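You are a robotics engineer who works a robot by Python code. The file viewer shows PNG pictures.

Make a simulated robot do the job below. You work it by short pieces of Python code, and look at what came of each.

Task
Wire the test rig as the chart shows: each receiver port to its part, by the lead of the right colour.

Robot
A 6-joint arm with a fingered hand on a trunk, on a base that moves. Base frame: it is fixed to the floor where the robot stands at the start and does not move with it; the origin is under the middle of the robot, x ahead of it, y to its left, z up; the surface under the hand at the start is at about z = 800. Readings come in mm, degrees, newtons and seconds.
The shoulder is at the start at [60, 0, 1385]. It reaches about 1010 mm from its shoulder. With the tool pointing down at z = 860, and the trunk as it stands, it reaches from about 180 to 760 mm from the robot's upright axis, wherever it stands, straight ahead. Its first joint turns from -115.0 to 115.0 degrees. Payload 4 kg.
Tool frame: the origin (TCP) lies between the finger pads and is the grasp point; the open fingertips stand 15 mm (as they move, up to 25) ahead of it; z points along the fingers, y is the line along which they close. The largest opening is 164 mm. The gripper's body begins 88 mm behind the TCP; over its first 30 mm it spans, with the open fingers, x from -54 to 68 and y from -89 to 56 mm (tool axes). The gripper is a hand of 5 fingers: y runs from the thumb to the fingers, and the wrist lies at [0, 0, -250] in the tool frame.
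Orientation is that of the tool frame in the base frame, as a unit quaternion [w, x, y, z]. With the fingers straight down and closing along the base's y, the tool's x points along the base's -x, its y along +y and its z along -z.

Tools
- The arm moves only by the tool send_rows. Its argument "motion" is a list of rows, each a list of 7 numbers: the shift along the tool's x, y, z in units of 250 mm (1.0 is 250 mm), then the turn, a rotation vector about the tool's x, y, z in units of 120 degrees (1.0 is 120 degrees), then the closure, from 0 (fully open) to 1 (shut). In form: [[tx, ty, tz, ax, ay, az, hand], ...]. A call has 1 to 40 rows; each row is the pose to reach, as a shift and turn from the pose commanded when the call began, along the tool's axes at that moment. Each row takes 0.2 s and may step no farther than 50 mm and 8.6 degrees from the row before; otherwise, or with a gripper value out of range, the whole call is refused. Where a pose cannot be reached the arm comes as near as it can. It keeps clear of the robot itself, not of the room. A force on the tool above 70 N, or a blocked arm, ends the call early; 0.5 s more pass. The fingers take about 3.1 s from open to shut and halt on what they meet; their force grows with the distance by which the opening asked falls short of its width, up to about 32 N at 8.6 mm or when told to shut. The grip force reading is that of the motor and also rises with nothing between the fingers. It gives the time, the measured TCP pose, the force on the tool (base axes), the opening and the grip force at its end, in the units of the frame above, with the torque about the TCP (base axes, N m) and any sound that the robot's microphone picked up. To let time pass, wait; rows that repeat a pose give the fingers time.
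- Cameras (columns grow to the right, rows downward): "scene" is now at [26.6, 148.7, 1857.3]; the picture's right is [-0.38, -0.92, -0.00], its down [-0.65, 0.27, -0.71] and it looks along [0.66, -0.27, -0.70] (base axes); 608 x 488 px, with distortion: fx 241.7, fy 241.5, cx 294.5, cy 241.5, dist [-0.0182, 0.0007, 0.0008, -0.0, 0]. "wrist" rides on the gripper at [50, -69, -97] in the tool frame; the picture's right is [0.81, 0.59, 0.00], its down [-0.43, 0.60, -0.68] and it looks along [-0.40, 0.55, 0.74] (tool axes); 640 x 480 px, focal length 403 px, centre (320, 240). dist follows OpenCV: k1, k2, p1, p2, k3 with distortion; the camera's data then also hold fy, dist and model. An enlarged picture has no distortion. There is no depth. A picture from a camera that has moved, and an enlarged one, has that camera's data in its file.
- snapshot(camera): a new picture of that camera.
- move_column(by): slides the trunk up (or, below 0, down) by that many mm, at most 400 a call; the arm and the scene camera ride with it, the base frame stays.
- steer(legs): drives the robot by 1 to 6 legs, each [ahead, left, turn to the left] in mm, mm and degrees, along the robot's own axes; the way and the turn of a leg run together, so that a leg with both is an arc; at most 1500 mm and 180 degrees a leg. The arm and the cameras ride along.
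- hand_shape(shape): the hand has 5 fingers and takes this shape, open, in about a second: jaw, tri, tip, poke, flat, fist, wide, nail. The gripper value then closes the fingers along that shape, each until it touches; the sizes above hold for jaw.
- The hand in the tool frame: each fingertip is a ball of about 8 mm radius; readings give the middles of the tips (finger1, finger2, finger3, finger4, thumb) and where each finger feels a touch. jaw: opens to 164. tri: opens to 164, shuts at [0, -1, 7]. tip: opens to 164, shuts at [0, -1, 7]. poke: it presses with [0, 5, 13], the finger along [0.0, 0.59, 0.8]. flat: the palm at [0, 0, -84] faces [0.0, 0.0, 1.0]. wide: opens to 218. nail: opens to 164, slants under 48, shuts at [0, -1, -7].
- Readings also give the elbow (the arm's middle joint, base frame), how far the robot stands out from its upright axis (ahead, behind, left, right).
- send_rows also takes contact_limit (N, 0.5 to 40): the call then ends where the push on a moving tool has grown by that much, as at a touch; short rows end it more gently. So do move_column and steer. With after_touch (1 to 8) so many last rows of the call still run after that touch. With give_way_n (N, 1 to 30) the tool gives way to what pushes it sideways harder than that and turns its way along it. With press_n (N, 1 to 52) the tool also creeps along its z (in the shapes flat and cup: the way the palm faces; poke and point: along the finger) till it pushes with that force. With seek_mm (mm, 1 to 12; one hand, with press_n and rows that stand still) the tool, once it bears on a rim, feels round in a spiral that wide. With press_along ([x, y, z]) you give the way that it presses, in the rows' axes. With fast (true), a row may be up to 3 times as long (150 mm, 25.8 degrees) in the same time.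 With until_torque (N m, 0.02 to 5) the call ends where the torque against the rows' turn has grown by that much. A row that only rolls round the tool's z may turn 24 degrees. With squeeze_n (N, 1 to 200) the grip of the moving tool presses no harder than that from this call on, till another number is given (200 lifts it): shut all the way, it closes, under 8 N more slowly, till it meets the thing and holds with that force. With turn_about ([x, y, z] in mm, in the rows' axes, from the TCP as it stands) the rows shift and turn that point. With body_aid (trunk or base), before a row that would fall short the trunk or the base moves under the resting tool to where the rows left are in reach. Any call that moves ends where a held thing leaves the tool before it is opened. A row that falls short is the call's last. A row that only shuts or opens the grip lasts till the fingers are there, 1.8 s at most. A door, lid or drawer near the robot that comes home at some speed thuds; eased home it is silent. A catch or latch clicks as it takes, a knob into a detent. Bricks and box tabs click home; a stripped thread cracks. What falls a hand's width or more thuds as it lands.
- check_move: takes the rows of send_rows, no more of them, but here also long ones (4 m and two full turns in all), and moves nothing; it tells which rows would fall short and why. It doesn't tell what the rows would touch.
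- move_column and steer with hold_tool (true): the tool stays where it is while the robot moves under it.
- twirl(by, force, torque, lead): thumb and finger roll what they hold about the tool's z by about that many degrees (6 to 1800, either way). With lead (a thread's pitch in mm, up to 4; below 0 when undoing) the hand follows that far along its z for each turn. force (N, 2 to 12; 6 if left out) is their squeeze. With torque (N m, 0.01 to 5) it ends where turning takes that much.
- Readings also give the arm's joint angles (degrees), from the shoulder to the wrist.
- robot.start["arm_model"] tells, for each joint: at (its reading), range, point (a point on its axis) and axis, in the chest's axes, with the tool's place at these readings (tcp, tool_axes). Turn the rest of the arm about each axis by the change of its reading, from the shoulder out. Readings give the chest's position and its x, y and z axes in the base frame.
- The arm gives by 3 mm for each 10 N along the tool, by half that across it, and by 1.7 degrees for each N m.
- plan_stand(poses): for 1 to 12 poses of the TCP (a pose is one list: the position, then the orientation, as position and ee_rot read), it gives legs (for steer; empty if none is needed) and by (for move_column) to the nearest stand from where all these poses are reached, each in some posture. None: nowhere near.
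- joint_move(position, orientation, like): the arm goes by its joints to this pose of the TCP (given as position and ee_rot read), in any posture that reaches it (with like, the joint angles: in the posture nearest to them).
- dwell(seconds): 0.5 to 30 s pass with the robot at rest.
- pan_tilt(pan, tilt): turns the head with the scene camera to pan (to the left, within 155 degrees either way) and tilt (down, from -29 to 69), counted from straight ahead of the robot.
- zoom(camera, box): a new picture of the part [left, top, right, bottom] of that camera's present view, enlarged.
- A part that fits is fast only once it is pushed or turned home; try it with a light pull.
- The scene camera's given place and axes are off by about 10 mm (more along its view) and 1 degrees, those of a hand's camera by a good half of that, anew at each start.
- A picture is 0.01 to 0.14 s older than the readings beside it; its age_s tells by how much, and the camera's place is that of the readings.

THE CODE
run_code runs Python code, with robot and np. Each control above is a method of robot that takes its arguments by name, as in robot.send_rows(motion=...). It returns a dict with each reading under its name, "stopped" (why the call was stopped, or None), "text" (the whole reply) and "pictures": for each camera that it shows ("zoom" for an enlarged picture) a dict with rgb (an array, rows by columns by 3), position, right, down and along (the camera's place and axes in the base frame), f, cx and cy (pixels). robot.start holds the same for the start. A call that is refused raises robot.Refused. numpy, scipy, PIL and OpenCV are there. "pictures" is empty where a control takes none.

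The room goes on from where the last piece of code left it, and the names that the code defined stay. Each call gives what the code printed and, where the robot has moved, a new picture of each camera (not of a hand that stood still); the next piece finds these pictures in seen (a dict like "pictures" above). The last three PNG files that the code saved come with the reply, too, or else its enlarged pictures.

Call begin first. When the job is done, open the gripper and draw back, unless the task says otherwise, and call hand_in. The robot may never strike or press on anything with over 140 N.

Request:
begin()

```text
The code runs in /workdir/runs/start0.
t: 0.0
position: [284.3, -389.5, 1035.8]
ee_rot: [-0.001, 0.001, 1.0, 0.001]
wrist_force: [-0.1, -0.3, 0.3]
torque: [0.01, 0.0, 0.0]
finger_gap: 164.2
finger_force: 0.0
shape: jaw
fingertips: [[85.3, -27.3, 6.9], [52.3, 73.0, 7.4], [-53.4, 73.2, 7.1], [-84.5, -28.6, 6.5], [-0.5, -89.9, 6.4]]
joint angles: [60.1, 38.0, 0.0, 117.9, 0.0, 24.1, -150.0]
elbow: [181.9, -216.3, 1639.2]
trunk travel left (down, up): [-913.0, 77.0]
robot x, y, heading: [-1.9, -2.8, -0.2]
stands out: [381.0, 308.0, 308.0, 488.0]
chest position: [1.9, -1.4, 1384.8]
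chest axes: [[1.0, 0.0, -0.0006], [0.0, 1.0, 0.0008], [0.0006, -0.0008, 1.0]]
head pan, tilt: [-22.4, 44.5]
at 0 s; pictures: scene, wrist
```

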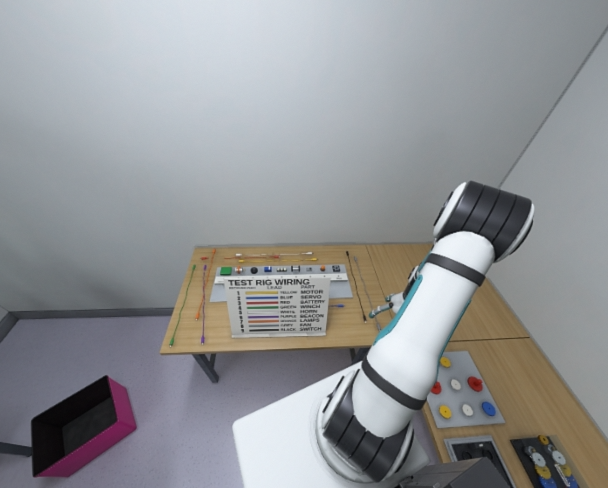

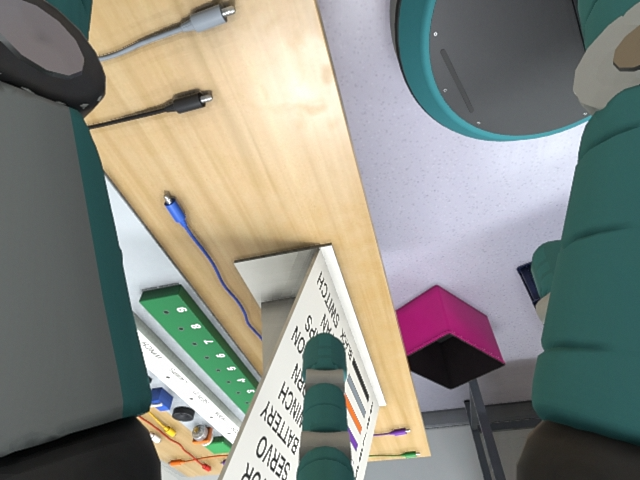

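```python
print(robot.start.keys())
print(robot.start['arm_model'])
for k,v in robot.start['pictures'].items():
    print(k,{a:b for a,b in v.items() if a!='rgb'})
z=robot.zoom(camera='scene',box=[205,255,355,345])
z=robot.zoom(camera='scene',box=[150,230,390,370])
```

```text
dict_keys(['stopped', 'text', 't', 'position', 'ee_rot', 'wrist_force', 'torque', 'finger_gap', 'finger_force', 'shape', 'fingertips', 'joint angles', 'elbow', 'trunk travel left (down, up)', 'robot x, y, heading', 'stands out', 'chest position', 'chest axes', 'head pan, tilt', 'pictures', 'arm_model'])
{'at': [60.06, 37.97, 0.0, 117.9, -0.01, 24.14, -150.05], 'range': [[-112.0, 112.0], [-18.0, 155.0], [0.0, 0.0], [2.0, 147.0], [-164.0, 164.0], [-81.0, 81.0], [-172.0, 172.0]], 'point': [[59.2, 1.1, -99.6], [59.1, 1.1, 0.4], [91.6, -55.2, 83.9], [182.6, -213.3, 254.8], [226.8, -290.0, 152.7], [283.1, -387.6, -98.0], [283.1, -387.7, -168.0]], 'axis': [[0.0006, -0.0008, -1.0], [0.8665, 0.4991, 0.0001], [0.0, 0.0, 0.0], [0.8665, 0.4991, 0.0001], [0.2046, -0.355, -0.9122], [0.8664, 0.4993, 0.0], [0.0005, -0.0008, -1.0]], 'slides': [False, False, False, False, False, False, False], 'tcp': [283.2, -387.8, -348.0], 'tool_axes': [[-1.0, -0.0001, -0.0005], [-0.0001, 1.0, -0.0008], [0.0005, -0.0008, -1.0]]}
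scene {'position': array([  26.6,  148.7, 1857.3]), 'right': array([-3.810e-01, -9.246e-01, -5.000e-04]), 'down': array([-0.6489,  0.2678, -0.7122]), 'along': array([ 0.6586, -0.271 , -0.702 ]), 'f': 241.7, 'cx': 294.5, 'cy': 241.5, 'fy': 241.5, 'dist': array([-0.0182,  0.0007,  0.0008, -0.    ,  0.    ]), 'model': 'radial', 'age_s': 0.034}
wrist {'position': array([ 233.1, -458.8, 1133.3]), 'right': array([-0.8087,  0.5883,  0.0015]), 'down': array([0.4336, 0.5941, 0.6775]), 'along': array([ 0.3977,  0.5485, -0.7355]), 'f': 403.0, 'cx': 320.0, 'cy': 240.0, 'age_s': 0.046}
at 0 s; pictures: 002_zoom.png, 003_zoom.png
```

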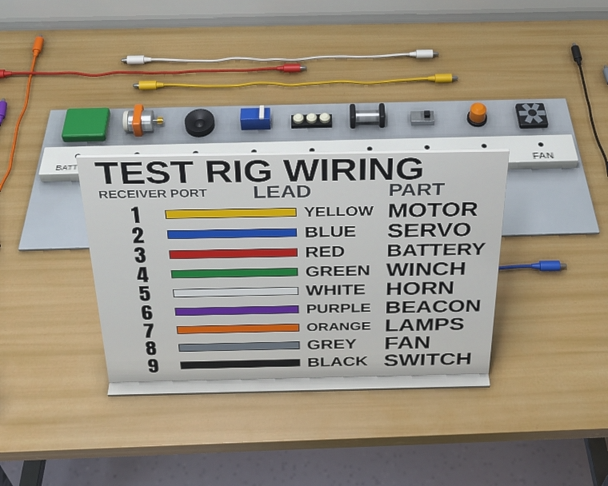

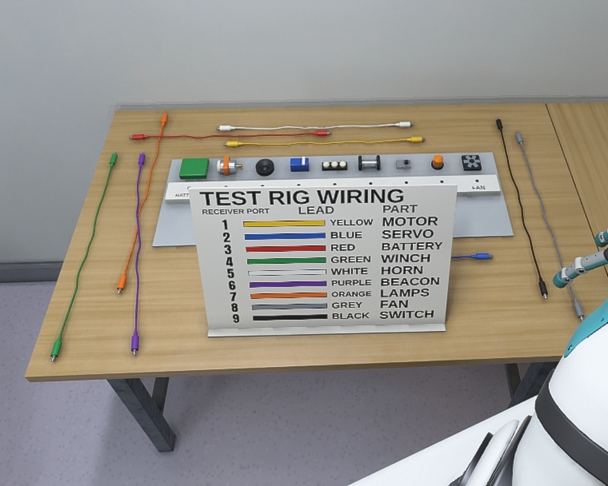

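```python
import numpy as np, cv2
from scipy.spatial.transform import Rotation as Rot
from PIL import Image
np.set_printoptions(precision=2,suppress=True,linewidth=160)
def ray(p,u,v):
    fy=p.get('fy',p['f'])
    x=(u-p['cx'])/p['f']; y=(v-p['cy'])/fy
    if 'dist' in p and p['dist'] is not None:
        K=np.array([[p['f'],0,p['cx']],[0,fy,p['cy']],[0,0,1.]])
        x,y=cv2.undistortPoints(np.array([[[u,v]]],float),K,np.array(p['dist'],float))[0,0]
    d=np.array(p['along'])+x*np.array(p['right'])+y*np.array(p['down'])
    return np.array(p['position'],float),d/np.linalg.norm(d)
def onz(p,u,v,z=800):
    o,d=ray(p,u,v); return o+d*(z-o[2])/d[2]
def proj(p,X):
    d=np.array(X,float)-p['position']
    x=d@p['right']/(d@p['along']); y=d@p['down']/(d@p['along'])
    return np.array([p['cx']+p['f']*x,p['cy']+p.get('fy',p['f'])*y])
def tri(obs):
    A=np.zeros((3,3));b=np.zeros(3)
    rs=[ray(*o) for o in obs]
    for o,d in rs:
        M=np.eye(3)-np.outer(d,d);A+=M;b+=M@o
    X=np.linalg.solve(A,b)
    return X,[np.linalg.norm(np.cross(X-o,d)) for o,d in rs]
Z=z['pictures']['zoom']
print({a:b for a,b in Z.items() if a!='rgb'})
for n,(u,v) in dict(tabFL=(25,377),tabBL=(116,107),tabBR=(545,103),tabFR=(585,357),chartL=(208,337),chartR=(446,331),boardFL=(152,246),boardFR=(513,235),boardBL=(172,159),boardBR=(497,151),
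  green1=(113,158),green2=(55,350),purple1=(141,158),purple2=(135,345),or1=(164,119),or2=(121,284),red1=(137,137),red2=(322,133),wh1=(225,128),wh2=(405,124),ye1=(232,143),ye2=(416,139),bk1=(499,123),bk2=(543,289),gr1=(519,137),gr2=(578,311),blue=(483,256)).items():
    print(n,onz(Z,u,v))
S0=robot.start['pictures']['scene'];W0=robot.start['pictures']['wrist']
print(tri([(Z,483,256),(W0,175,210)]))
print(tri([(Z,543,289),(W0,188,101)]))
print(tri([(Z,446,331),(W0,331,244)]))
print(tri([(Z,25,377),(W0,430,457)]))
```

```text
{'position': array([  26.6,  148.7, 1857.3]), 'right': array([-0.38, -0.92, -0.  ]), 'down': array([-0.65,  0.27, -0.71]), 'along': array([ 0.66, -0.27, -0.7 ]), 'f': 606.5, 'cx': 366.5, 'cy': 94.8, 'age_s': 0.034}
tabFL [611.18 531.68 800.  ]
tabBL [1212.04  320.36  800.  ]
tabBR [ 825.31 -652.69  800.  ]
tabFR [ 278.67 -362.46  800.  ]
chartL [561.57 231.86 800.  ]
chartR [ 410.85 -162.09  800.  ]
boardFL [785.97 296.3  800.  ]
boardFR [ 534.75 -378.8   800.  ]
boardBL [995.3  221.97 800.  ]
boardBR [ 737.56 -464.03  800.  ]
green1 [1048.78  344.03  800.  ]
green2 [640.28 482.93 800.  ]
purple1 [1024.78  285.87  800.  ]
purple2 [596.17 353.01 800.  ]
or1 [1126.85  218.77  800.  ]
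or2 [725.07 362.46 800.  ]
red1 [1092.7  285.9  800. ]
red2 [ 940.72 -115.04  800.  ]
wh1 [1042.66   90.72  800.  ]
wh2 [ 892.71 -306.2   800.  ]
ye1 [990.55  86.43 800.  ]
ye2 [ 840.27 -309.79  800.  ]
bk1 [ 810.62 -513.59  800.  ]
bk2 [ 413.   -367.71  800.  ]
gr1 [ 754.72 -533.28  800.  ]
gr2 [ 352.2 -402.   800. ]
blue [ 516.41 -298.97  800.  ]
(array([ 539.87, -318.85,  759.22]), [np.float64(4.505545833012947), np.float64(4.505545833012677)])
(array([ 437.22, -397.42,  741.65]), [np.float64(2.8050308847448826), np.float64(2.8050308847447893)])
(array([ 423.53, -171.99,  766.8 ]), [np.float64(0.5844630265978599), np.float64(0.5844630265978883)])
(array([629.48, 541.54, 772.39]), [np.float64(2.72145740683876), np.float64(2.721457406839081)])
at 0 s; pictures: none, as the robot has not moved
```

```python
z1=robot.zoom(camera='wrist',box=[140,0,260,120])
z2=robot.zoom(camera='wrist',box=[120,260,300,440])
z3=robot.zoom(camera='wrist',box=[130,170,230,245])
```

```text
at 0 s; pictures: 004_zoom.png, 005_zoom.png, 006_zoom.png
```

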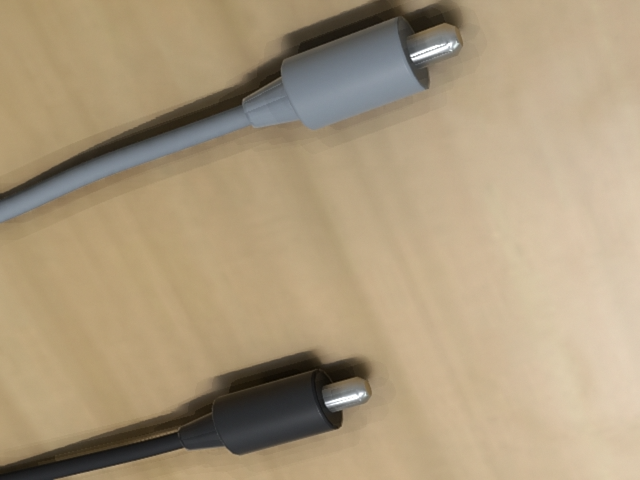

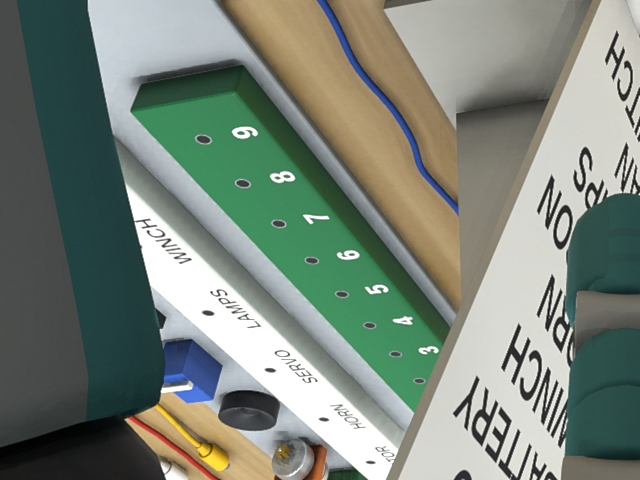

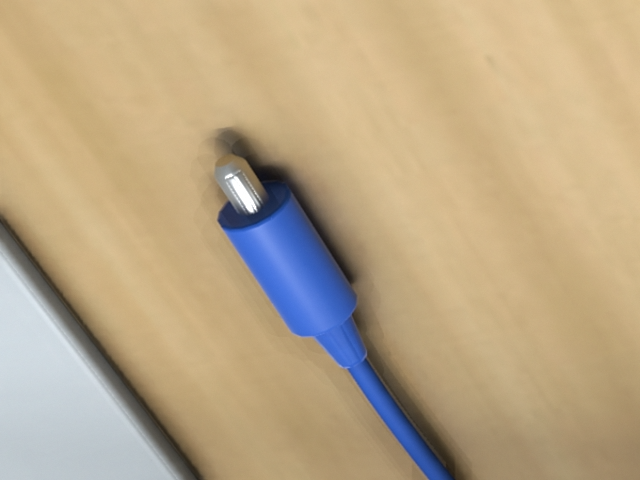

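```python
ims=[]
for pan,tilt in [(40,60),(110,55),(-90,60),(-20,69)]:
    robot.pan_tilt(pan=pan,tilt=tilt)
    s=robot.snapshot(camera='scene')['pictures']['scene']; ims.append(s)
    print(s['position'])
look0=ims
Image.fromarray(np.vstack([np.hstack([ims[0]['rgb'],ims[1]['rgb']]),np.hstack([ims[2]['rgb'],ims[3]['rgb']])])).save('look.png')
```

```text
[  -2.   231.6 1834.8]
[ -86.6  259.9 1841.6]
[ -59.   109.7 1834.7]
[  -1.3  163.  1824.3]
at 9 s; pictures: scene, wrist, look.png
```

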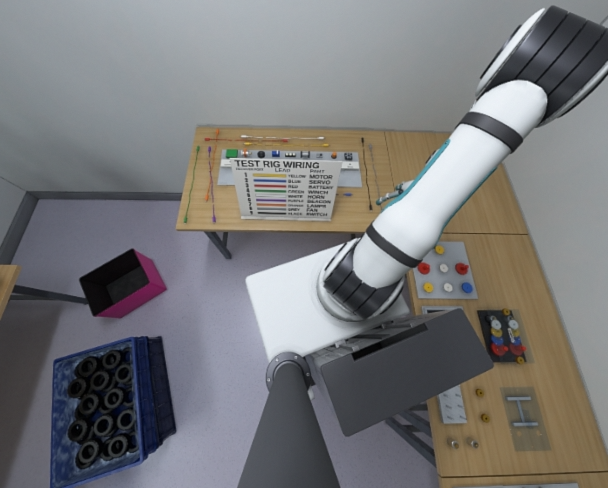

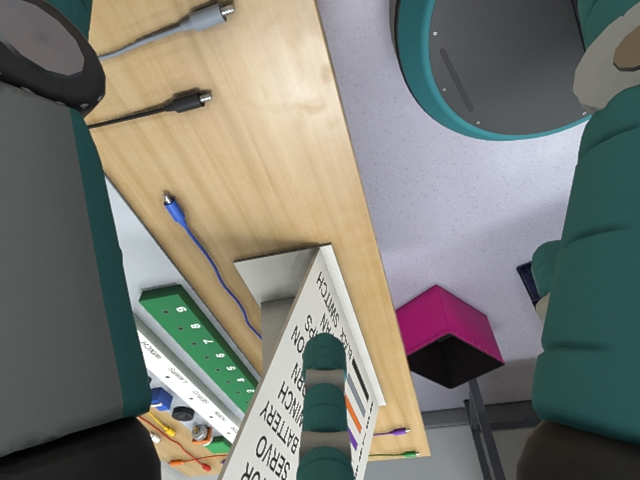

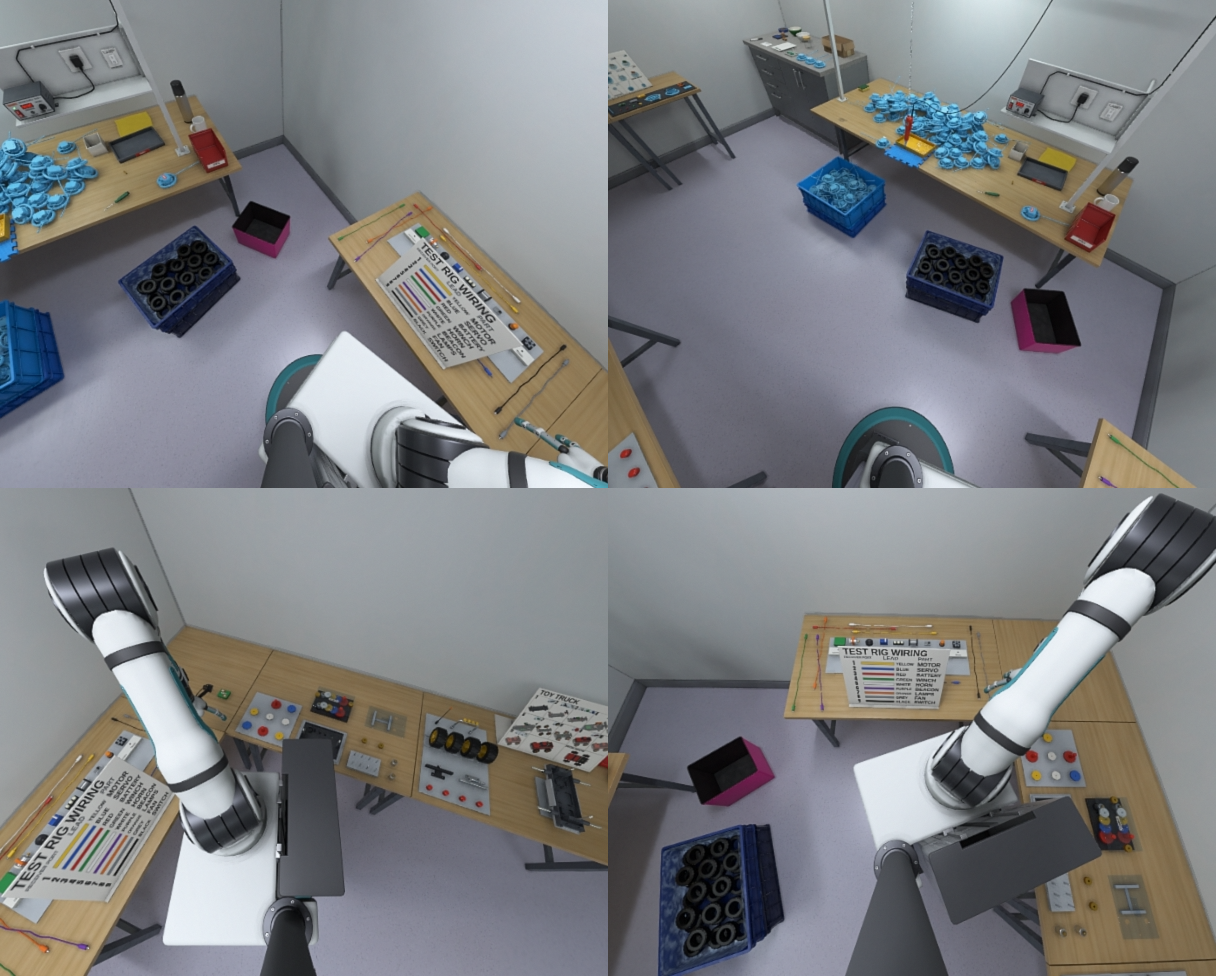

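```python
AM=robot.start['arm_model']
def q2R(q): return Rot.from_quat([q[1],q[2],q[3],q[0]]).as_matrix()
def R2q(R):
    q=Rot.from_matrix(R).as_quat(); return [float(q[3]),float(q[0]),float(q[1]),float(q[2])]
ST={}
def upd(r):
    for k,v in r.items():
        if k!='pictures': ST[k]=v
    return r
def cur(): return np.array(ST['position'],float),q2R(ST['ee_rot'])
r=upd(robot.pan_tilt(pan=-20,tilt=50))
print(r['text'])
zA=robot.zoom(camera='scene',box=[170,190,390,340])['pictures']['zoom']
print(robot.check_move(motion=[[0,0,-0.4,0,0,0,0]]))
```

```text
t: 9.9
position: [284.4, -389.1, 1036.0]
ee_rot: [-0.002, 0.001, 1.0, 0.001]
wrist_force: [0.4, 0.2, -0.2]
torque: [-0.02, -0.02, -0.03]
finger_gap: 164.2
finger_force: 0.0
shape: jaw
fingertips: [[85.3, -27.3, 6.9], [52.3, 73.0, 7.4], [-53.4, 73.2, 7.1], [-84.5, -28.6, 6.5], [-0.5, -89.9, 6.4]]
joint angles: [60.0, 37.9, 0.0, 117.9, 0.0, 24.2, -150.0]
elbow: [182.9, -209.7, 1637.8]
trunk travel left (down, up): [-913.0, 77.0]
robot x, y, heading: [-1.9, -2.8, -0.2]
stands out: [381.0, 308.0, 308.0, 488.0]
chest position: [1.9, -1.4, 1384.8]
chest axes: [[1.0, 0.0, -0.0006], [0.0, 1.0, 0.0008], [0.0006, -0.0008, 1.0]]
head pan, tilt: [-19.9, 49.9]
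{'stopped': None, 'text': 'every row is in reach\nfingertips at the last pose, as now bent (base frame): [[199.0, -417.0, 1129.0], [231.0, -316.0, 1129.0], [337.0, -316.0, 1129.0], [369.0, -417.0, 1129.0], [284.0, -479.0, 1129.0]]', 'every row is in reach': '', 'fingertips at the last pose, as now bent (base frame)': [[199.0, -417.0, 1129.0], [231.0, -316.0, 1129.0], [337.0, -316.0, 1129.0], [369.0, -417.0, 1129.0], [284.0, -479.0, 1129.0]], 'pictures': {}}
at 10 s; pictures: scene, wrist, 017_zoom.png
```

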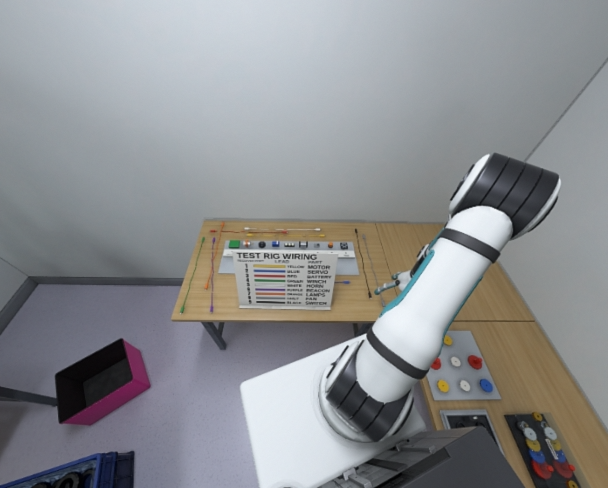

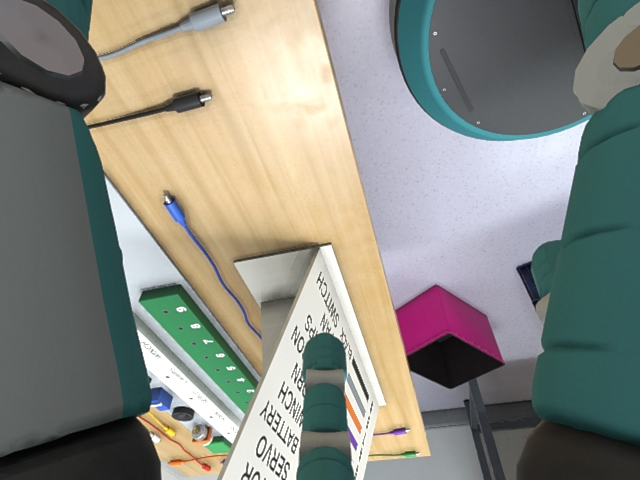

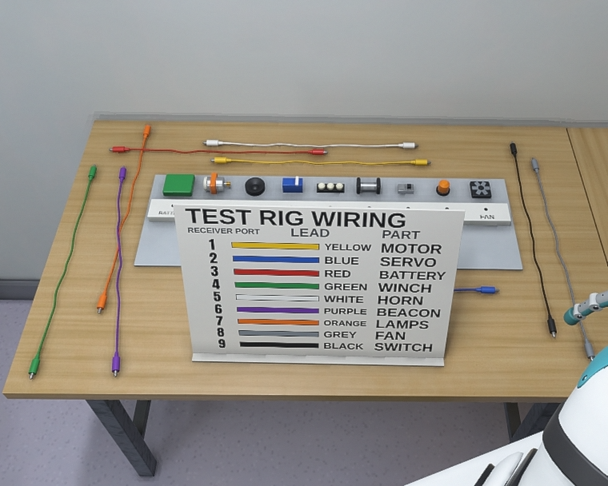

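```python
for zt in (770,):
    BL=onz(zA,192,357,zt);BR=onz(zA,444,361,zt)
    print(BL,BR,np.linalg.norm(BL-BR))
    for h in range(900,1120,30):
        TL=onz(zA,173,206,h);TR=onz(zA,464,211,h)
        print(h,TL,TR,np.linalg.norm(TL-TR))
    print(onz(zA,5,395,zt),onz(zA,575,397,zt),onz(zA,95,122,zt),onz(zA,568,127,zt))
# chest plate corner
print([onz(seen['scene'],241,382,zz) for zz in (1250,1285)])
AT=np.array(AM['at']);PT=np.array(AM['point']);AX=np.array(AM['axis']);RNG=np.array(AM['range'])
TCP0=np.array(AM['tcp']);TA0=np.array(AM['tool_axes']).T
IDX=[0,1,3,4,5,6]
def fk_chest(q,full=False):
    R=np.eye(3);t=np.zeros(3);pts=[]
    for i in IDX:
        pts.append(R@PT[i]+t)
        Ri=Rot.from_rotvec(AX[i]/np.linalg.norm(AX[i])*np.radians(q[i]-AT[i])).as_matrix()
        t=R@(PT[i]-Ri@PT[i])+t;R=R@Ri
    if full: return R@TCP0+t,R@TA0,pts
    return R@TCP0+t,R@TA0
print(fk_chest(np.zeros(7),True))
```

```text
[584.59 231.68 770.  ] [ 429.13 -175.15  770.  ] 435.51456688304665
900 [815.79 195.95 900.  ] [ 626.51 -292.17  900.  ] 523.5306089415573
930 [790.72 194.63 930.  ] [ 607.42 -278.06  930.  ] 506.97889825734745
960 [765.64 193.31 960.  ] [ 588.33 -263.94  960.  ] 490.42718757313753
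990 [740.57 192.   990.  ] [ 569.24 -249.82  990.  ] 473.8754768889277
1020 [ 715.5   190.68 1020.  ] [ 550.15 -235.71 1020.  ] 457.3237662047179
1050 [ 690.42  189.36 1050.  ] [ 531.06 -221.59 1050.  ] 440.772055520508
1080 [ 665.35  188.05 1080.  ] [ 511.97 -207.48 1080.  ] 424.2203448362982
1110 [ 640.27  186.73 1110.  ] [ 492.88 -193.36 1110.  ] 407.6686341520883
[624.12 538.19 770.  ] [ 297.32 -352.37  770.  ] [1226.66  324.47  770.  ] [ 843.86 -682.53  770.  ]
[array([ 158.86,  229.56, 1250.  ]), array([ 150.91,  225.16, 1285.  ])]
(array([  58.39,    1.96, 1007.4 ]), array([[ 0., -1., -0.],
       [ 1.,  0.,  0.],
       [-0., -0.,  1.]]), [array([ 59.2,   1.1, -99.6]), array([59.19,  1.11,  0.4 ]), array([ 97.86,   1.43, 353.17]), array([ 58.86,   1.54, 482.55]), array([ 58.63,   1.81, 757.4 ]), array([ 58.56,   1.82, 827.4 ])])
at 10 s; pictures: none, as the robot has not moved
```

```python
GRIP=[0.0]
def rows_to(poses,p0=None,R0=None,smax=45,amax=8.0,g0=None):
    # poses: list of (p,R,g)
    if p0 is None: p0,R0=cur()
    rows=[];pp,Rp,gp=p0,R0,(GRIP[0] if g0 is None else g0)
    for p,R,g in poses:
        p=np.array(p,float)
        if g is None: g=gp
        rv=Rot.from_matrix(Rp.T@R).as_rotvec()
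        n=max(1,int(np.ceil(max(np.linalg.norm(p-pp)/smax,np.degrees(np.linalg.norm(rv))/amax))))
        for i in range(1,n+1):
            s=i/n
            pi=pp+(p-pp)*s;Ri=Rp@Rot.from_rotvec(rv*s).as_matrix()
            rows.append((pi,Ri,gp+(g-gp)*s))
        pp,Rp,gp=p,R,g
    return rows
def enc(rows,p0,R0):
    return [[*map(float,R0.T@(p-p0)/250),*map(float,np.degrees(Rot.from_matrix(R0.T@R).as_rotvec())/120),float(np.clip(g,0,1))] for p,R,g in rows]
def go(poses,smax=45,amax=8.0,hold=0,**kw):
    rows=rows_to(poses,smax=smax,amax=amax)
    rows+= [rows[-1]]*hold
    r=None
    while rows:
        p0,R0=cur()
        n=0
        while n<min(40,len(rows)) and np.linalg.norm(Rot.from_matrix(R0.T@rows[n][1]).as_rotvec())<np.radians(150): n+=1
        ch,rows=rows[:n],rows[n:]
        r=upd(robot.send_rows(motion=enc(ch,p0,R0),**kw));GRIP[0]=ch[-1][2]
        if r['stopped']:
            print('STOPPED',r['stopped']);break
    return r
def show(r=None):
    r=r or ST
    print({k:r[k] for k in ['t','position','wrist_force','finger_gap','finger_force','joint angles'] if k in r})
p,R=cur()
r=go([(p+[0,0,130],R,0)]);print(r['text'])
ims=[]
for sh in ['tip','nail','tri']:
    r=upd(robot.hand_shape(shape=sh));GRIP[0]=0;print(sh,r['fingertips'])
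    for g in (0.75,0.85,0.92):
        p,R=cur()
        r=go([(p,R,g)],hold=3);print(g,r['finger_gap'],r['fingertips'])
    ims.append(robot.snapshot(camera='wrist')['pictures']['wrist']['rgb'])
Image.fromarray(np.hstack(ims)).save('shapes.png')
```

```text
t: 11.0
position: [284.7, -389.7, 1165.3]
ee_rot: [-0.001, 0.001, 1.0, 0.0]
wrist_force: [0.0, 0.1, -0.1]
torque: [0.0, 0.0, 0.03]
finger_gap: 164.2
finger_force: 0.0
shape: jaw
fingertips: [[85.3, -27.3, 6.9], [52.3, 73.0, 7.4], [-53.4, 73.2, 7.1], [-84.5, -28.6, 6.5], [-0.5, -89.9, 6.4]]
joint angles: [60.0, 20.5, 0.0, 119.7, 0.0, 39.7, -150.0]
elbow: [142.6, -138.4, 1701.0]
joints allow a turn about the tool's z of: [320.0, -20.0]
trunk travel left (down, up): [-913.0, 77.0]
robot x, y, heading: [-1.9, -2.8, -0.2]
stands out: [381.0, 308.0, 308.0, 488.0]
chest position: [0.4, -0.5, 1385.3]
chest axes: [[1.0, 0.0, -0.0003], [0.0, 1.0, 0.0003], [0.0003, -0.0003, 1.0]]
head pan, tilt: [-19.9, 49.9]
tip [[108.8, -34.8, -7.7], [52.3, 73.0, 7.4], [-53.4, 73.2, 7.1], [-108.0, -34.7, -8.3], [-0.5, -89.9, 6.4]]
0.75 40.0 [[112.9, -36.4, -12.1], [17.1, 22.7, 6.8], [-16.9, 23.0, 7.0], [-113.5, -36.7, -12.1], [0.5, -28.3, 6.9]]
0.85 25.0 [[110.5, -35.5, -9.0], [12.1, 16.1, 5.8], [-11.5, 16.2, 5.8], [-110.4, -35.9, -8.9], [-0.3, -19.8, 6.1]]
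0.92 12.7 [[113.2, -35.8, -10.7], [8.5, 10.8, 5.8], [-8.1, 11.1, 6.9], [-112.6, -37.7, -11.5], [-0.6, -14.7, 5.5]]
nail [[113.2, -35.8, -10.7], [51.5, 69.8, 7.8], [-50.9, 70.5, 8.5], [-111.6, -37.0, -9.1], [-0.5, -87.9, 6.4]]
0.75 40.3 [[113.2, -35.8, -10.7], [17.4, 23.2, -7.2], [-16.4, 23.0, -8.1], [-110.9, -36.2, -8.9], [0.3, -28.4, -6.5]]
0.85 24.3 [[110.8, -36.0, -10.6], [11.3, 15.9, -7.0], [-11.8, 16.1, -7.4], [-109.9, -35.9, -9.3], [-0.2, -20.3, -8.4]]
0.92 13.0 [[110.5, -36.0, -7.9], [8.6, 11.5, -7.8], [-9.5, 11.5, -7.5], [-112.2, -36.0, -9.9], [-0.2, -13.8, -7.7]]
tri [[110.1, -35.6, -9.4], [50.9, 70.5, 7.7], [-51.3, 70.2, 8.0], [-112.2, -36.0, -9.9], [-0.2, -88.0, 7.9]]
0.75 41.0 [[108.9, -35.0, -6.9], [17.6, 21.8, 7.7], [-16.3, 22.6, 6.6], [-112.9, -37.0, -11.0], [0.2, -27.5, 5.6]]
0.85 24.8 [[108.9, -35.0, -6.9], [12.6, 16.2, 6.6], [-12.1, 15.5, 5.5], [-111.3, -36.2, -8.8], [-0.1, -19.3, 8.0]]
0.92 11.6 [[112.8, -35.7, -10.7], [8.5, 11.8, 7.2], [-7.6, 11.0, 7.3], [-111.6, -36.8, -11.4], [0.4, -14.2, 7.0]]
at 35 s; pictures: scene, wrist, shapes.png
```

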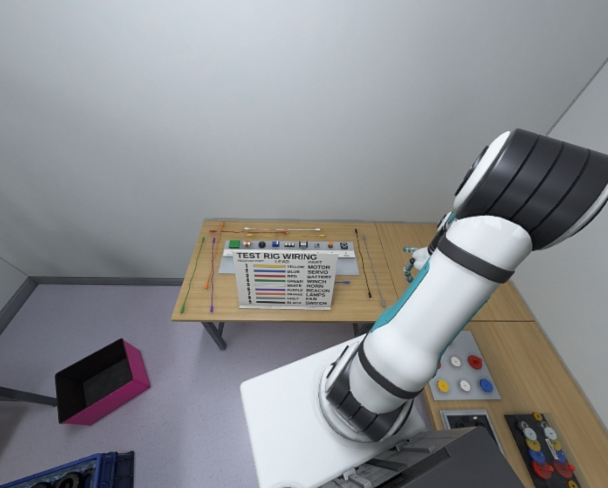

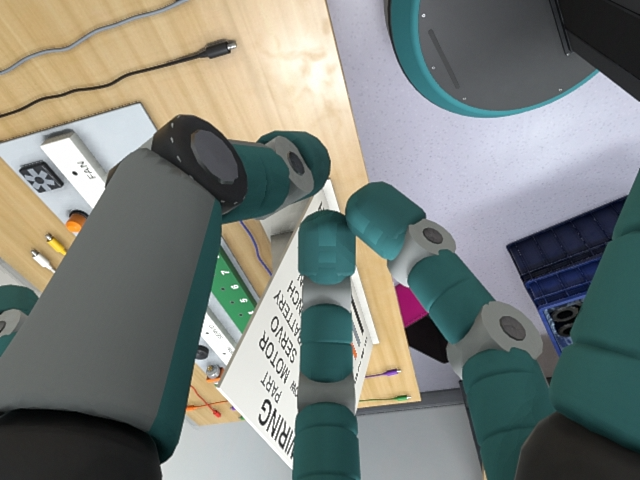

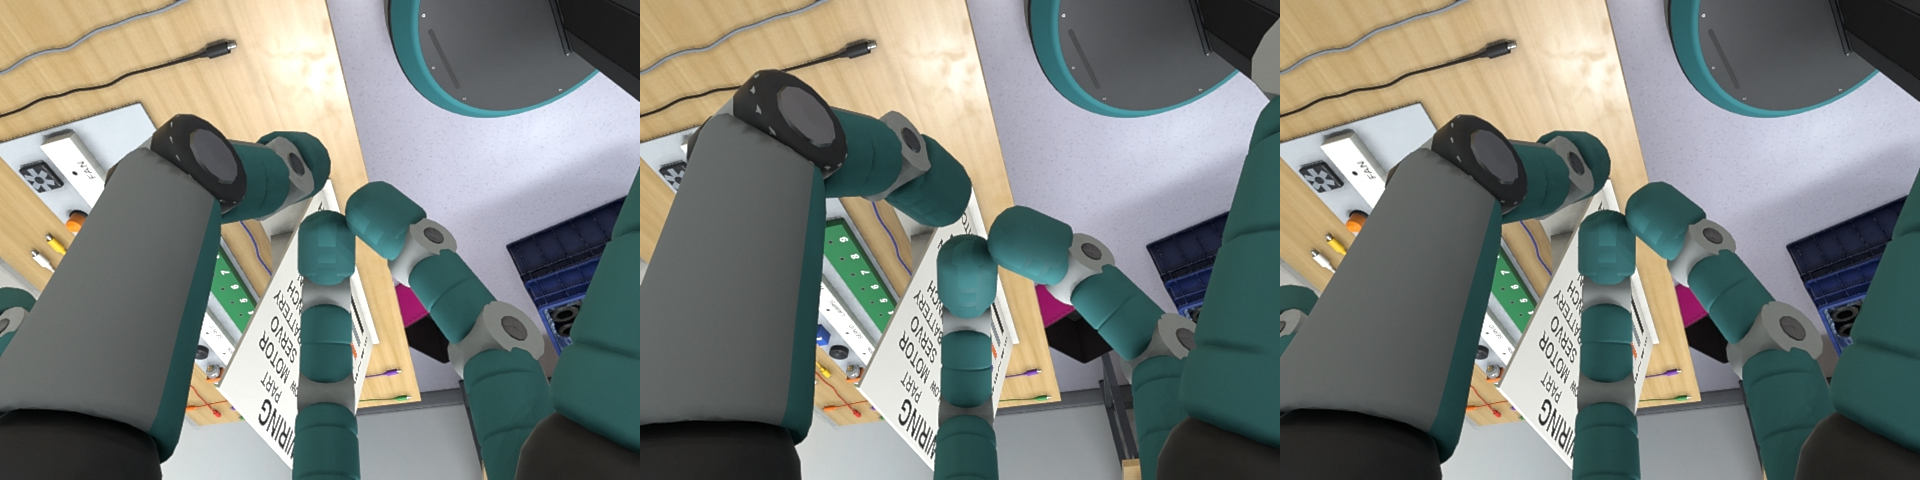

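```python
def Rz(d): return Rot.from_euler('z',d,degrees=True).as_matrix()
def Ry(d): return Rot.from_euler('y',d,degrees=True).as_matrix()
def Rx(d): return Rot.from_euler('x',d,degrees=True).as_matrix()
L1=np.hypot(39,353);A1=np.degrees(np.arctan2(39,353));L2=np.hypot(39,404.3);A2=np.degrees(np.arctan2(-39,404.3))
def chest_now():
    return np.array(ST['chest position'],float),np.array(ST['chest axes'],float).T
def ik(p,R,chest=None):
    c,C=chest or chest_now()
    W=C.T@(np.array(p,float)-250*R[:,2]-c)-np.array([59.2,0.5,0.4]);Rc=C.T@R
    q1=-np.degrees(np.arctan2(W[1],W[0]));rr=np.hypot(W[0],W[1]);D=np.hypot(rr,W[2])
    if D>L1+L2-0.5 or D<100: return []
    g=np.degrees(np.arctan2(rr,W[2]))
    a=np.degrees(np.arccos((L1**2+D**2-L2**2)/(2*L1*D)));b=np.degrees(np.arccos((L2**2+D**2-L1**2)/(2*L2*D)))
    q2=g-a-A1;q24=g+b-A2;q4=q24-q2
    M=(Rz(-q1)@Ry(q24)).T@Rc@Rz(-90)
    q6=np.degrees(np.arccos(np.clip(M[2,2],-1,1)));q5=np.degrees(np.arctan2(M[1,2],M[0,2]));q7=np.degrees(np.arctan2(M[2,1],-M[2,0]))
    w=lambda x:(x+180)%360-180
    return [np.array([q1,q2,0,q4,q5,q6,q7]),np.array([q1,q2,0,q4,w(q5+180),-q6,w(q7+180)])]
def margin(q): return min(min(q[i]-RNG[i,0],RNG[i,1]-q[i]) for i in IDX)
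p,R=cur();print(ik(p,R),ST['joint angles'])
# table frame
TH=-20.5
EA=Rz(TH)[:,0];EB=Rz(TH)[:,1];EZ=np.array([0,0,1.])
def T(a,b,z): return a*EA+b*EB+z*EZ
def toT(p): p=np.array(p,float);return np.array([p@EA,p@EB,p[2]])
def Rdown(yaw): # tool z down, tool y at angle yaw from table a axis (to the left positive)
    y=Rz(yaw)@EA;z=-EZ;return np.c_[np.cross(y,z),y,z]
print(toT(p),np.degrees(np.arctan2(R[:,1]@EB,R[:,1]@EA)))
r=upd(robot.hand_shape(shape='jaw'));GRIP[0]=0
for yaw in (0,45,90,135,180,-135,-90,-45):
    print(yaw,ik(T(620,-150,1120),Rdown(yaw))[0])
```

```text
[array([  59.71,   20.8 ,    0.  ,  119.56,   -0.21,   39.81, -149.43]), array([ 59.71,  20.8 ,   0.  , 119.56, 179.79, -39.81,  30.57])] [60.0, 20.6, 0.0, 119.7, 0.0, 39.8, -150.0]
[ 403.69 -263.62 1165.  ] 110.38517964120282
0 [ 37.34  42.63   0.    90.61  -0.01  46.72 -16.83]
45 [ 37.34  42.63   0.    90.61  -0.01  46.72 -61.83]
90 [  37.34   42.63    0.     90.61   -0.01   46.72 -106.83]
135 [  37.34   42.63    0.     90.61   -0.01   46.72 -151.83]
180 [ 37.34  42.63   0.    90.61  -0.01  46.72 163.17]
-135 [ 37.34  42.63   0.    90.61  -0.01  46.72 118.17]
-90 [37.34 42.63  0.   90.61 -0.01 46.72 73.17]
-45 [37.34 42.63  0.   90.61 -0.01 46.72 28.17]
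at 36 s; pictures: scene, wrist
```

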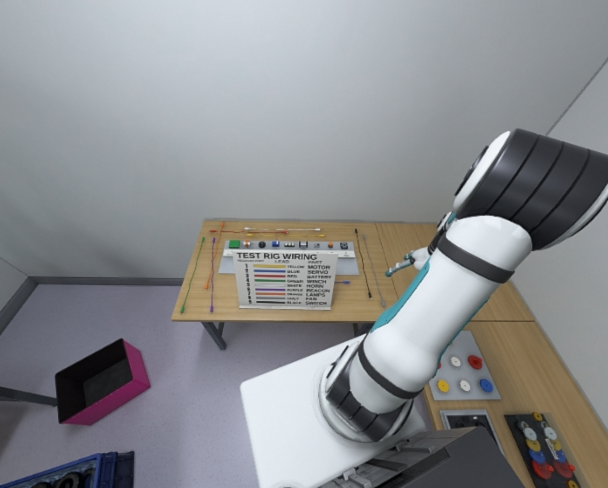

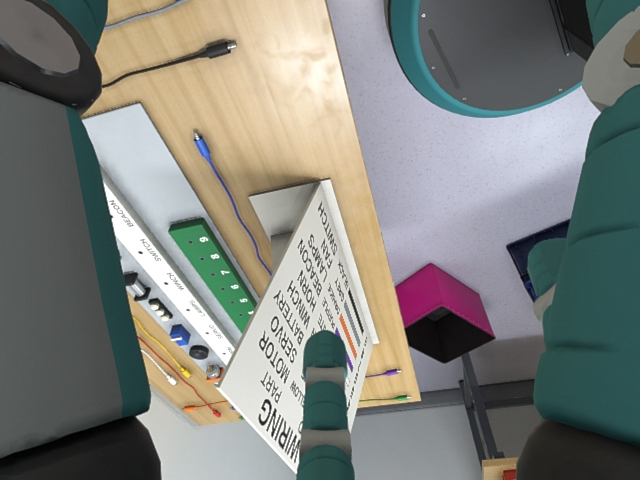

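```python
def snap(cam='wrist'):
    r=robot.snapshot(camera=cam);P=r['pictures'][cam];P['tcp']=cur();return P
def zoom(box,cam='wrist'):
    r=robot.zoom(camera=cam,box=[int(round(x)) for x in box]);P=r['pictures']['zoom'];P['tcp']=cur();return P
def save(P,n):
    Image.fromarray(P['rgb'] if isinstance(P,dict) else P).save(n)
r=go([(T(690,-180,1150),Rdown(126),0)]);show()
V1=snap();V1z=zoom([200,130,450,380])
```

```text
{'t': 37.9, 'position': [581.5, -413.2, 1154.3], 'wrist_force': [0.4, 0.1, -0.1], 'finger_gap': 163.3, 'finger_force': 0.0, 'joint angles': [38.4, 50.0, 0.0, 71.3, -0.1, 58.4, -144.2]}
at 38 s; pictures: scene, wrist, 041_zoom.png
```

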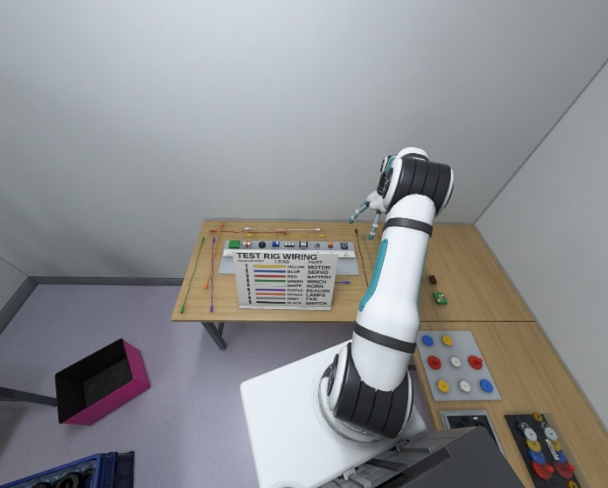

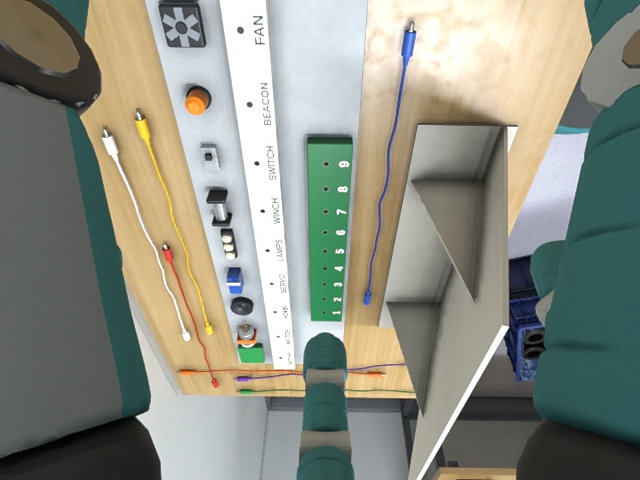

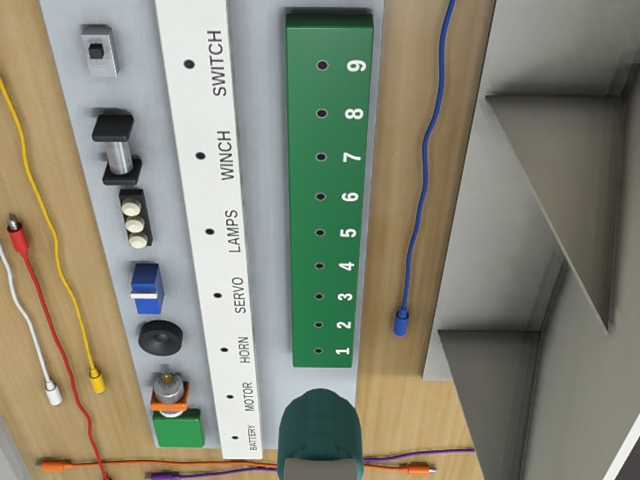

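```python
W1=seen['wrist']
for n,(u,v) in dict(legL=(148,475),legL2=(158,470),legR=(512,440),).items(): print(n,toT(onz(zA,u,v,0)))
for n,(u,v) in dict(legLtop=(100,400),legRtop=(513,403)).items(): print(n,toT(onz(zA,u,v,700)))
print('port9',tri([(V1,326,164),(W0,177,299)]))
print('chartBR',tri([(V1,517,126),(W0,331,244)]))
print('footBR',tri([(V1,418,124),(W0,235,262)]))
for n,(u,v,z) in dict(p9=(326,164,795),p1=(324,313,795),fan=(240,30,795),bat=(281,358,795),blue1=(409,42,775),blue2=(367,297,775),foot=(418,124,770),foot2=(379,327,770),ctop=(507,326,1060)).items(): print(n,toT(onz(V1,u,v,z)))
r=go([(T(690,-180,1100),Rdown(90),0)]);show()
V2=snap()
r=go([(T(560,-200,1120),Rdown(160),0)]);show()
V3=snap()
save(np.hstack([V2['rgb'],V3['rgb']]),'v.png')
```

```text
legL [489.79 677.93   0.  ]
legL2 [502.63 653.88   0.  ]
legR [ 590.07 -298.31    0.  ]
legLtop [416.55 588.88 700.  ]
legRtop [ 418.22 -139.14  700.  ]
port9 (array([ 645.52, -220.43,  783.71]), [np.float64(3.447048212165473), np.float64(3.447048212165417)])
chartBR (array([ 407.51, -196.42,  798.94]), [np.float64(0.5075270130566447), np.float64(0.5075270130566811)])
footBR (array([ 519.12, -237.98,  795.65]), [np.float64(0.07299072847662086), np.float64(0.07299072847659827)])
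p9 [680.71  16.36 795.  ]
p1 [679.9  334.81 795.  ]
fan [ 772.78 -144.87  795.  ]
bat [768.86 489.83 795.  ]
blue1 [ 590.58 -128.22  775.  ]
blue2 [600.63 312.38 775.  ]
foot [562.9  -28.32 770.  ]
foot2 [567.6  412.82 770.  ]
ctop [ 537.09    1.98 1060.  ]
{'t': 40.0, 'position': [583.5, -406.3, 1098.8], 'wrist_force': [0.1, 1.3, -0.4], 'finger_gap': 163.3, 'finger_force': 0.1, 'joint angles': [38.0, 54.9, 0.0, 71.1, 0.0, 53.9, -107.3]}
{'t': 42.2, 'position': [470.5, -385.9, 1116.8], 'wrist_force': [-0.9, -0.5, -0.5], 'finger_gap': 163.3, 'finger_force': 0.1, 'joint angles': [42.8, 39.2, 0.0, 97.2, -1.7, 43.5, -172.4]}
at 42 s; pictures: scene, wrist, v.png
```

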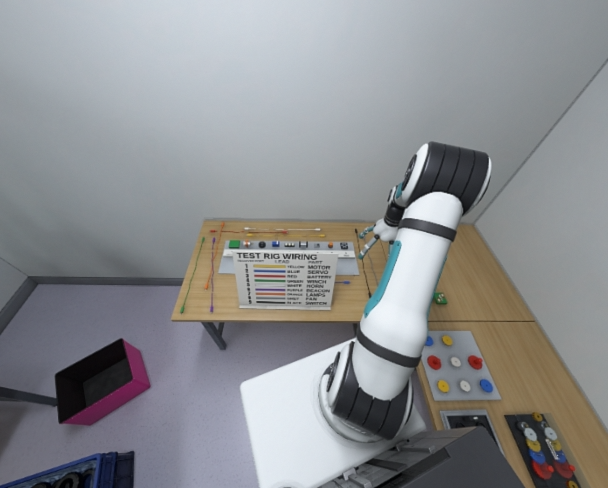

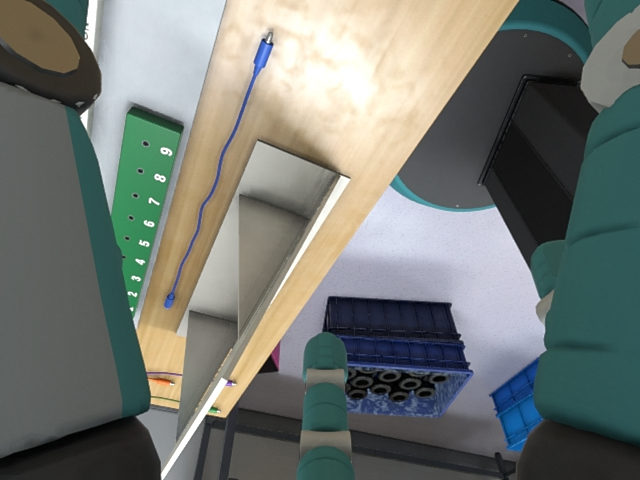

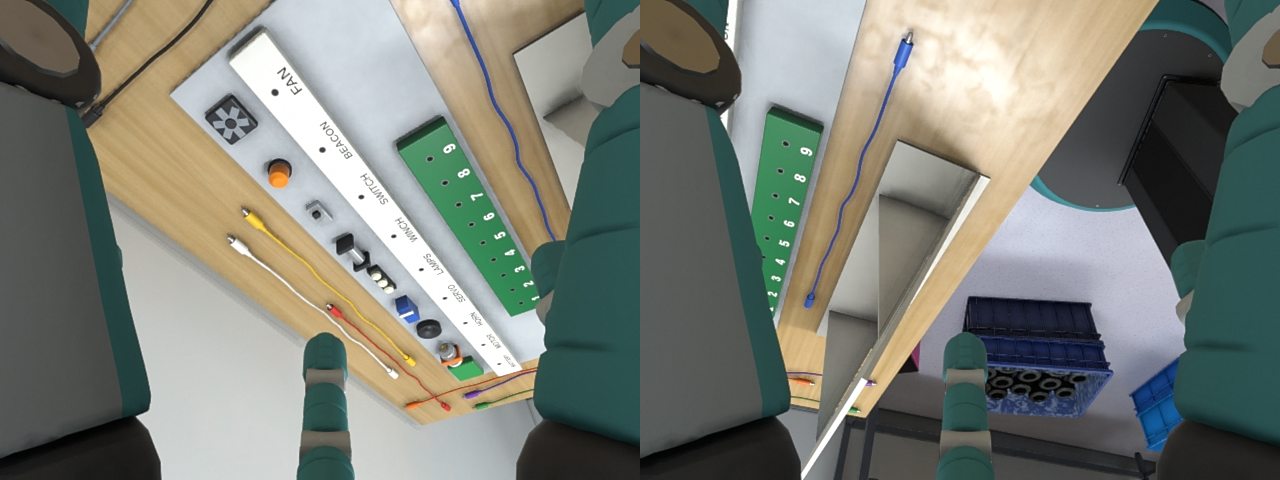

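```python
r=go([(T(560,-200,1180),Rdown(110),0)]);show()
def base_T():
    x,y,h=ST['robot x, y, heading'];return toT([x,y,0])[:2],h-TH
def drive_to(a,b,hd=0,**kw):
    x,y,h=ST['robot x, y, heading'];d=Rz(h).T@(T(a,b,0)-[x,y,0])
    legs=[[float(d[0]),float(d[1]),0.]]
    dh=TH+hd-h
    if abs(dh)>0.7: legs.append([0,0,float(dh)])
    r=upd(robot.steer(legs=legs,**kw));print('base',base_T(),r['stopped']);return r
r=drive_to(0,150)
r=drive_to(220,150)
print(r['text'])
r=upd(robot.pan_tilt(pan=-10,tilt=62))
```

```text
{'t': 43.9, 'position': [453.6, -382.2, 1180.8], 'wrist_force': [-0.1, 0.5, 0.2], 'finger_gap': 163.3, 'finger_force': 0.0, 'joint angles': [44.2, 31.1, 0.0, 99.7, 0.1, 49.0, -133.5]}
base (array([ -4.56, 150.96]), 0.3000000000000007) None
base (array([227.43, 151.54]), 0.1999999999999993) None
t: 48.9
position: [554.6, -456.7, 1180.6]
ee_rot: [0.0, 0.182, 0.983, -0.001]
wrist_force: [-0.5, -0.1, -0.3]
torque: [0.0, 0.0, 0.0]
finger_gap: 163.3
finger_force: 0.0
shape: jaw
fingertips: [[86.2, -27.7, 6.5], [52.8, 73.1, 6.7], [-53.3, 73.5, 7.1], [-85.7, -27.6, 7.3], [-0.2, -90.5, 5.2]]
joint angles: [44.2, 31.2, 0.0, 99.7, 0.1, 49.0, -133.5]
elbow: [409.6, -153.9, 1667.0]
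trunk travel left (down, up): [-913.0, 77.0]
robot x, y, heading: [266.1, 62.3, -20.3]
stands out: [551.0, 319.0, 308.0, 482.0]
chest position: [263.5, 59.4, 1385.0]
chest axes: [[0.9376, -0.3478, -0.0015], [0.3478, 0.9376, 0.0006], [0.0012, -0.0011, 1.0]]
head pan, tilt: [-19.9, 49.9]
at 50 s; pictures: scene, wrist
```

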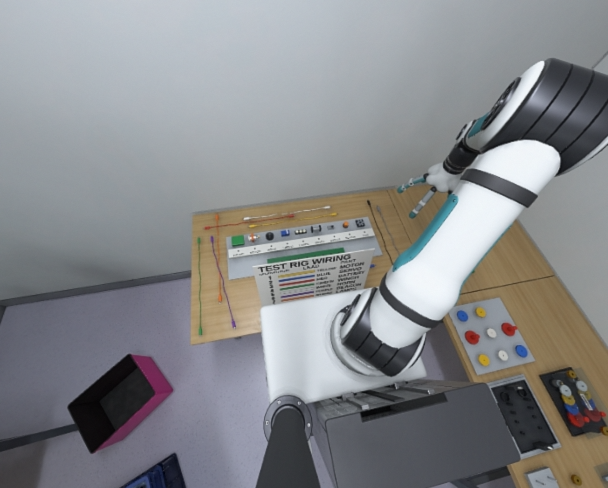

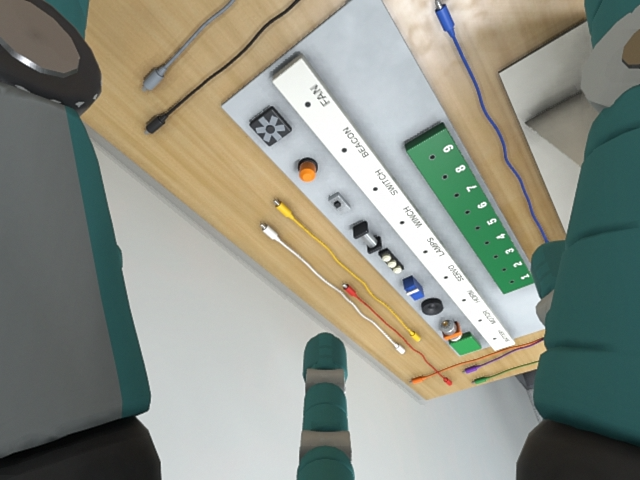

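```python
def settle(p,R,g=None,tol=0.4,n=2,**kw):
    for i in range(n):
        pc,Rc=cur()
        if np.linalg.norm(pc-p)<tol and np.degrees(np.linalg.norm(Rot.from_matrix(Rc.T@R).as_rotvec()))<0.25 and i>0: break
        r=go([(p,R,g)],hold=1,**kw)
        if r['stopped']: return r
    return ST
def goto(p,R,g=None,**kw):
    r=go([(p,R,g)],hold=2,**kw)
    if r['stopped']: return r
    return settle(np.array(p,float),R,g)
PORT={}
for i in range(9): PORT[str(i+1)]=T(680,335-40*i,830)
PARTS=['BATTERY','MOTOR','HORN','SERVO','LAMPS','WINCH','SWITCH','BEACON','FAN']
VIEWS=[]
r=goto(T(720,-150,1050),Rdown(126),0);show();VIEWS.append(snap())
r=goto(T(720,-150,950),Rdown(126),0);show();VIEWS.append(snap())
r=goto(T(700,-130,950),Rdown(80),0);show();VIEWS.append(snap())
r=goto(T(740,50,950),Rdown(126),0);show();VIEWS.append(snap())
save(np.vstack([np.hstack([v['rgb'] for v in VIEWS[:2]]),np.hstack([v['rgb'] for v in VIEWS[2:]])]),'v.png')
```

```text
{'t': 52.8, 'position': [621.4, -391.9, 1051.3], 'wrist_force': [0.5, -0.3, 0.2], 'finger_gap': 163.3, 'finger_force': 0.1, 'joint angles': [34.6, 42.9, 0.0, 103.4, 0.1, 33.5, -160.5]}
{'t': 55.1, 'position': [620.2, -392.0, 950.4], 'wrist_force': [0.1, 0.0, 1.5], 'finger_gap': 163.3, 'finger_force': 0.0, 'joint angles': [34.8, 56.2, 0.0, 98.2, 0.5, 25.4, -161.0]}
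{'t': 58.2, 'position': [610.4, -366.8, 951.6], 'wrist_force': [-0.1, 0.3, 0.8], 'finger_gap': 163.3, 'finger_force': 0.1, 'joint angles': [34.1, 53.9, 0.0, 103.8, 0.1, 22.2, -114.4]}
{'t': 62.1, 'position': [711.8, -211.2, 950.0], 'wrist_force': [0.6, -0.2, 0.5], 'finger_gap': 163.3, 'finger_force': 0.1, 'joint angles': [12.4, 51.8, 0.0, 110.1, 0.1, 18.0, -138.7]}
at 62 s; pictures: scene, wrist, v.png
```

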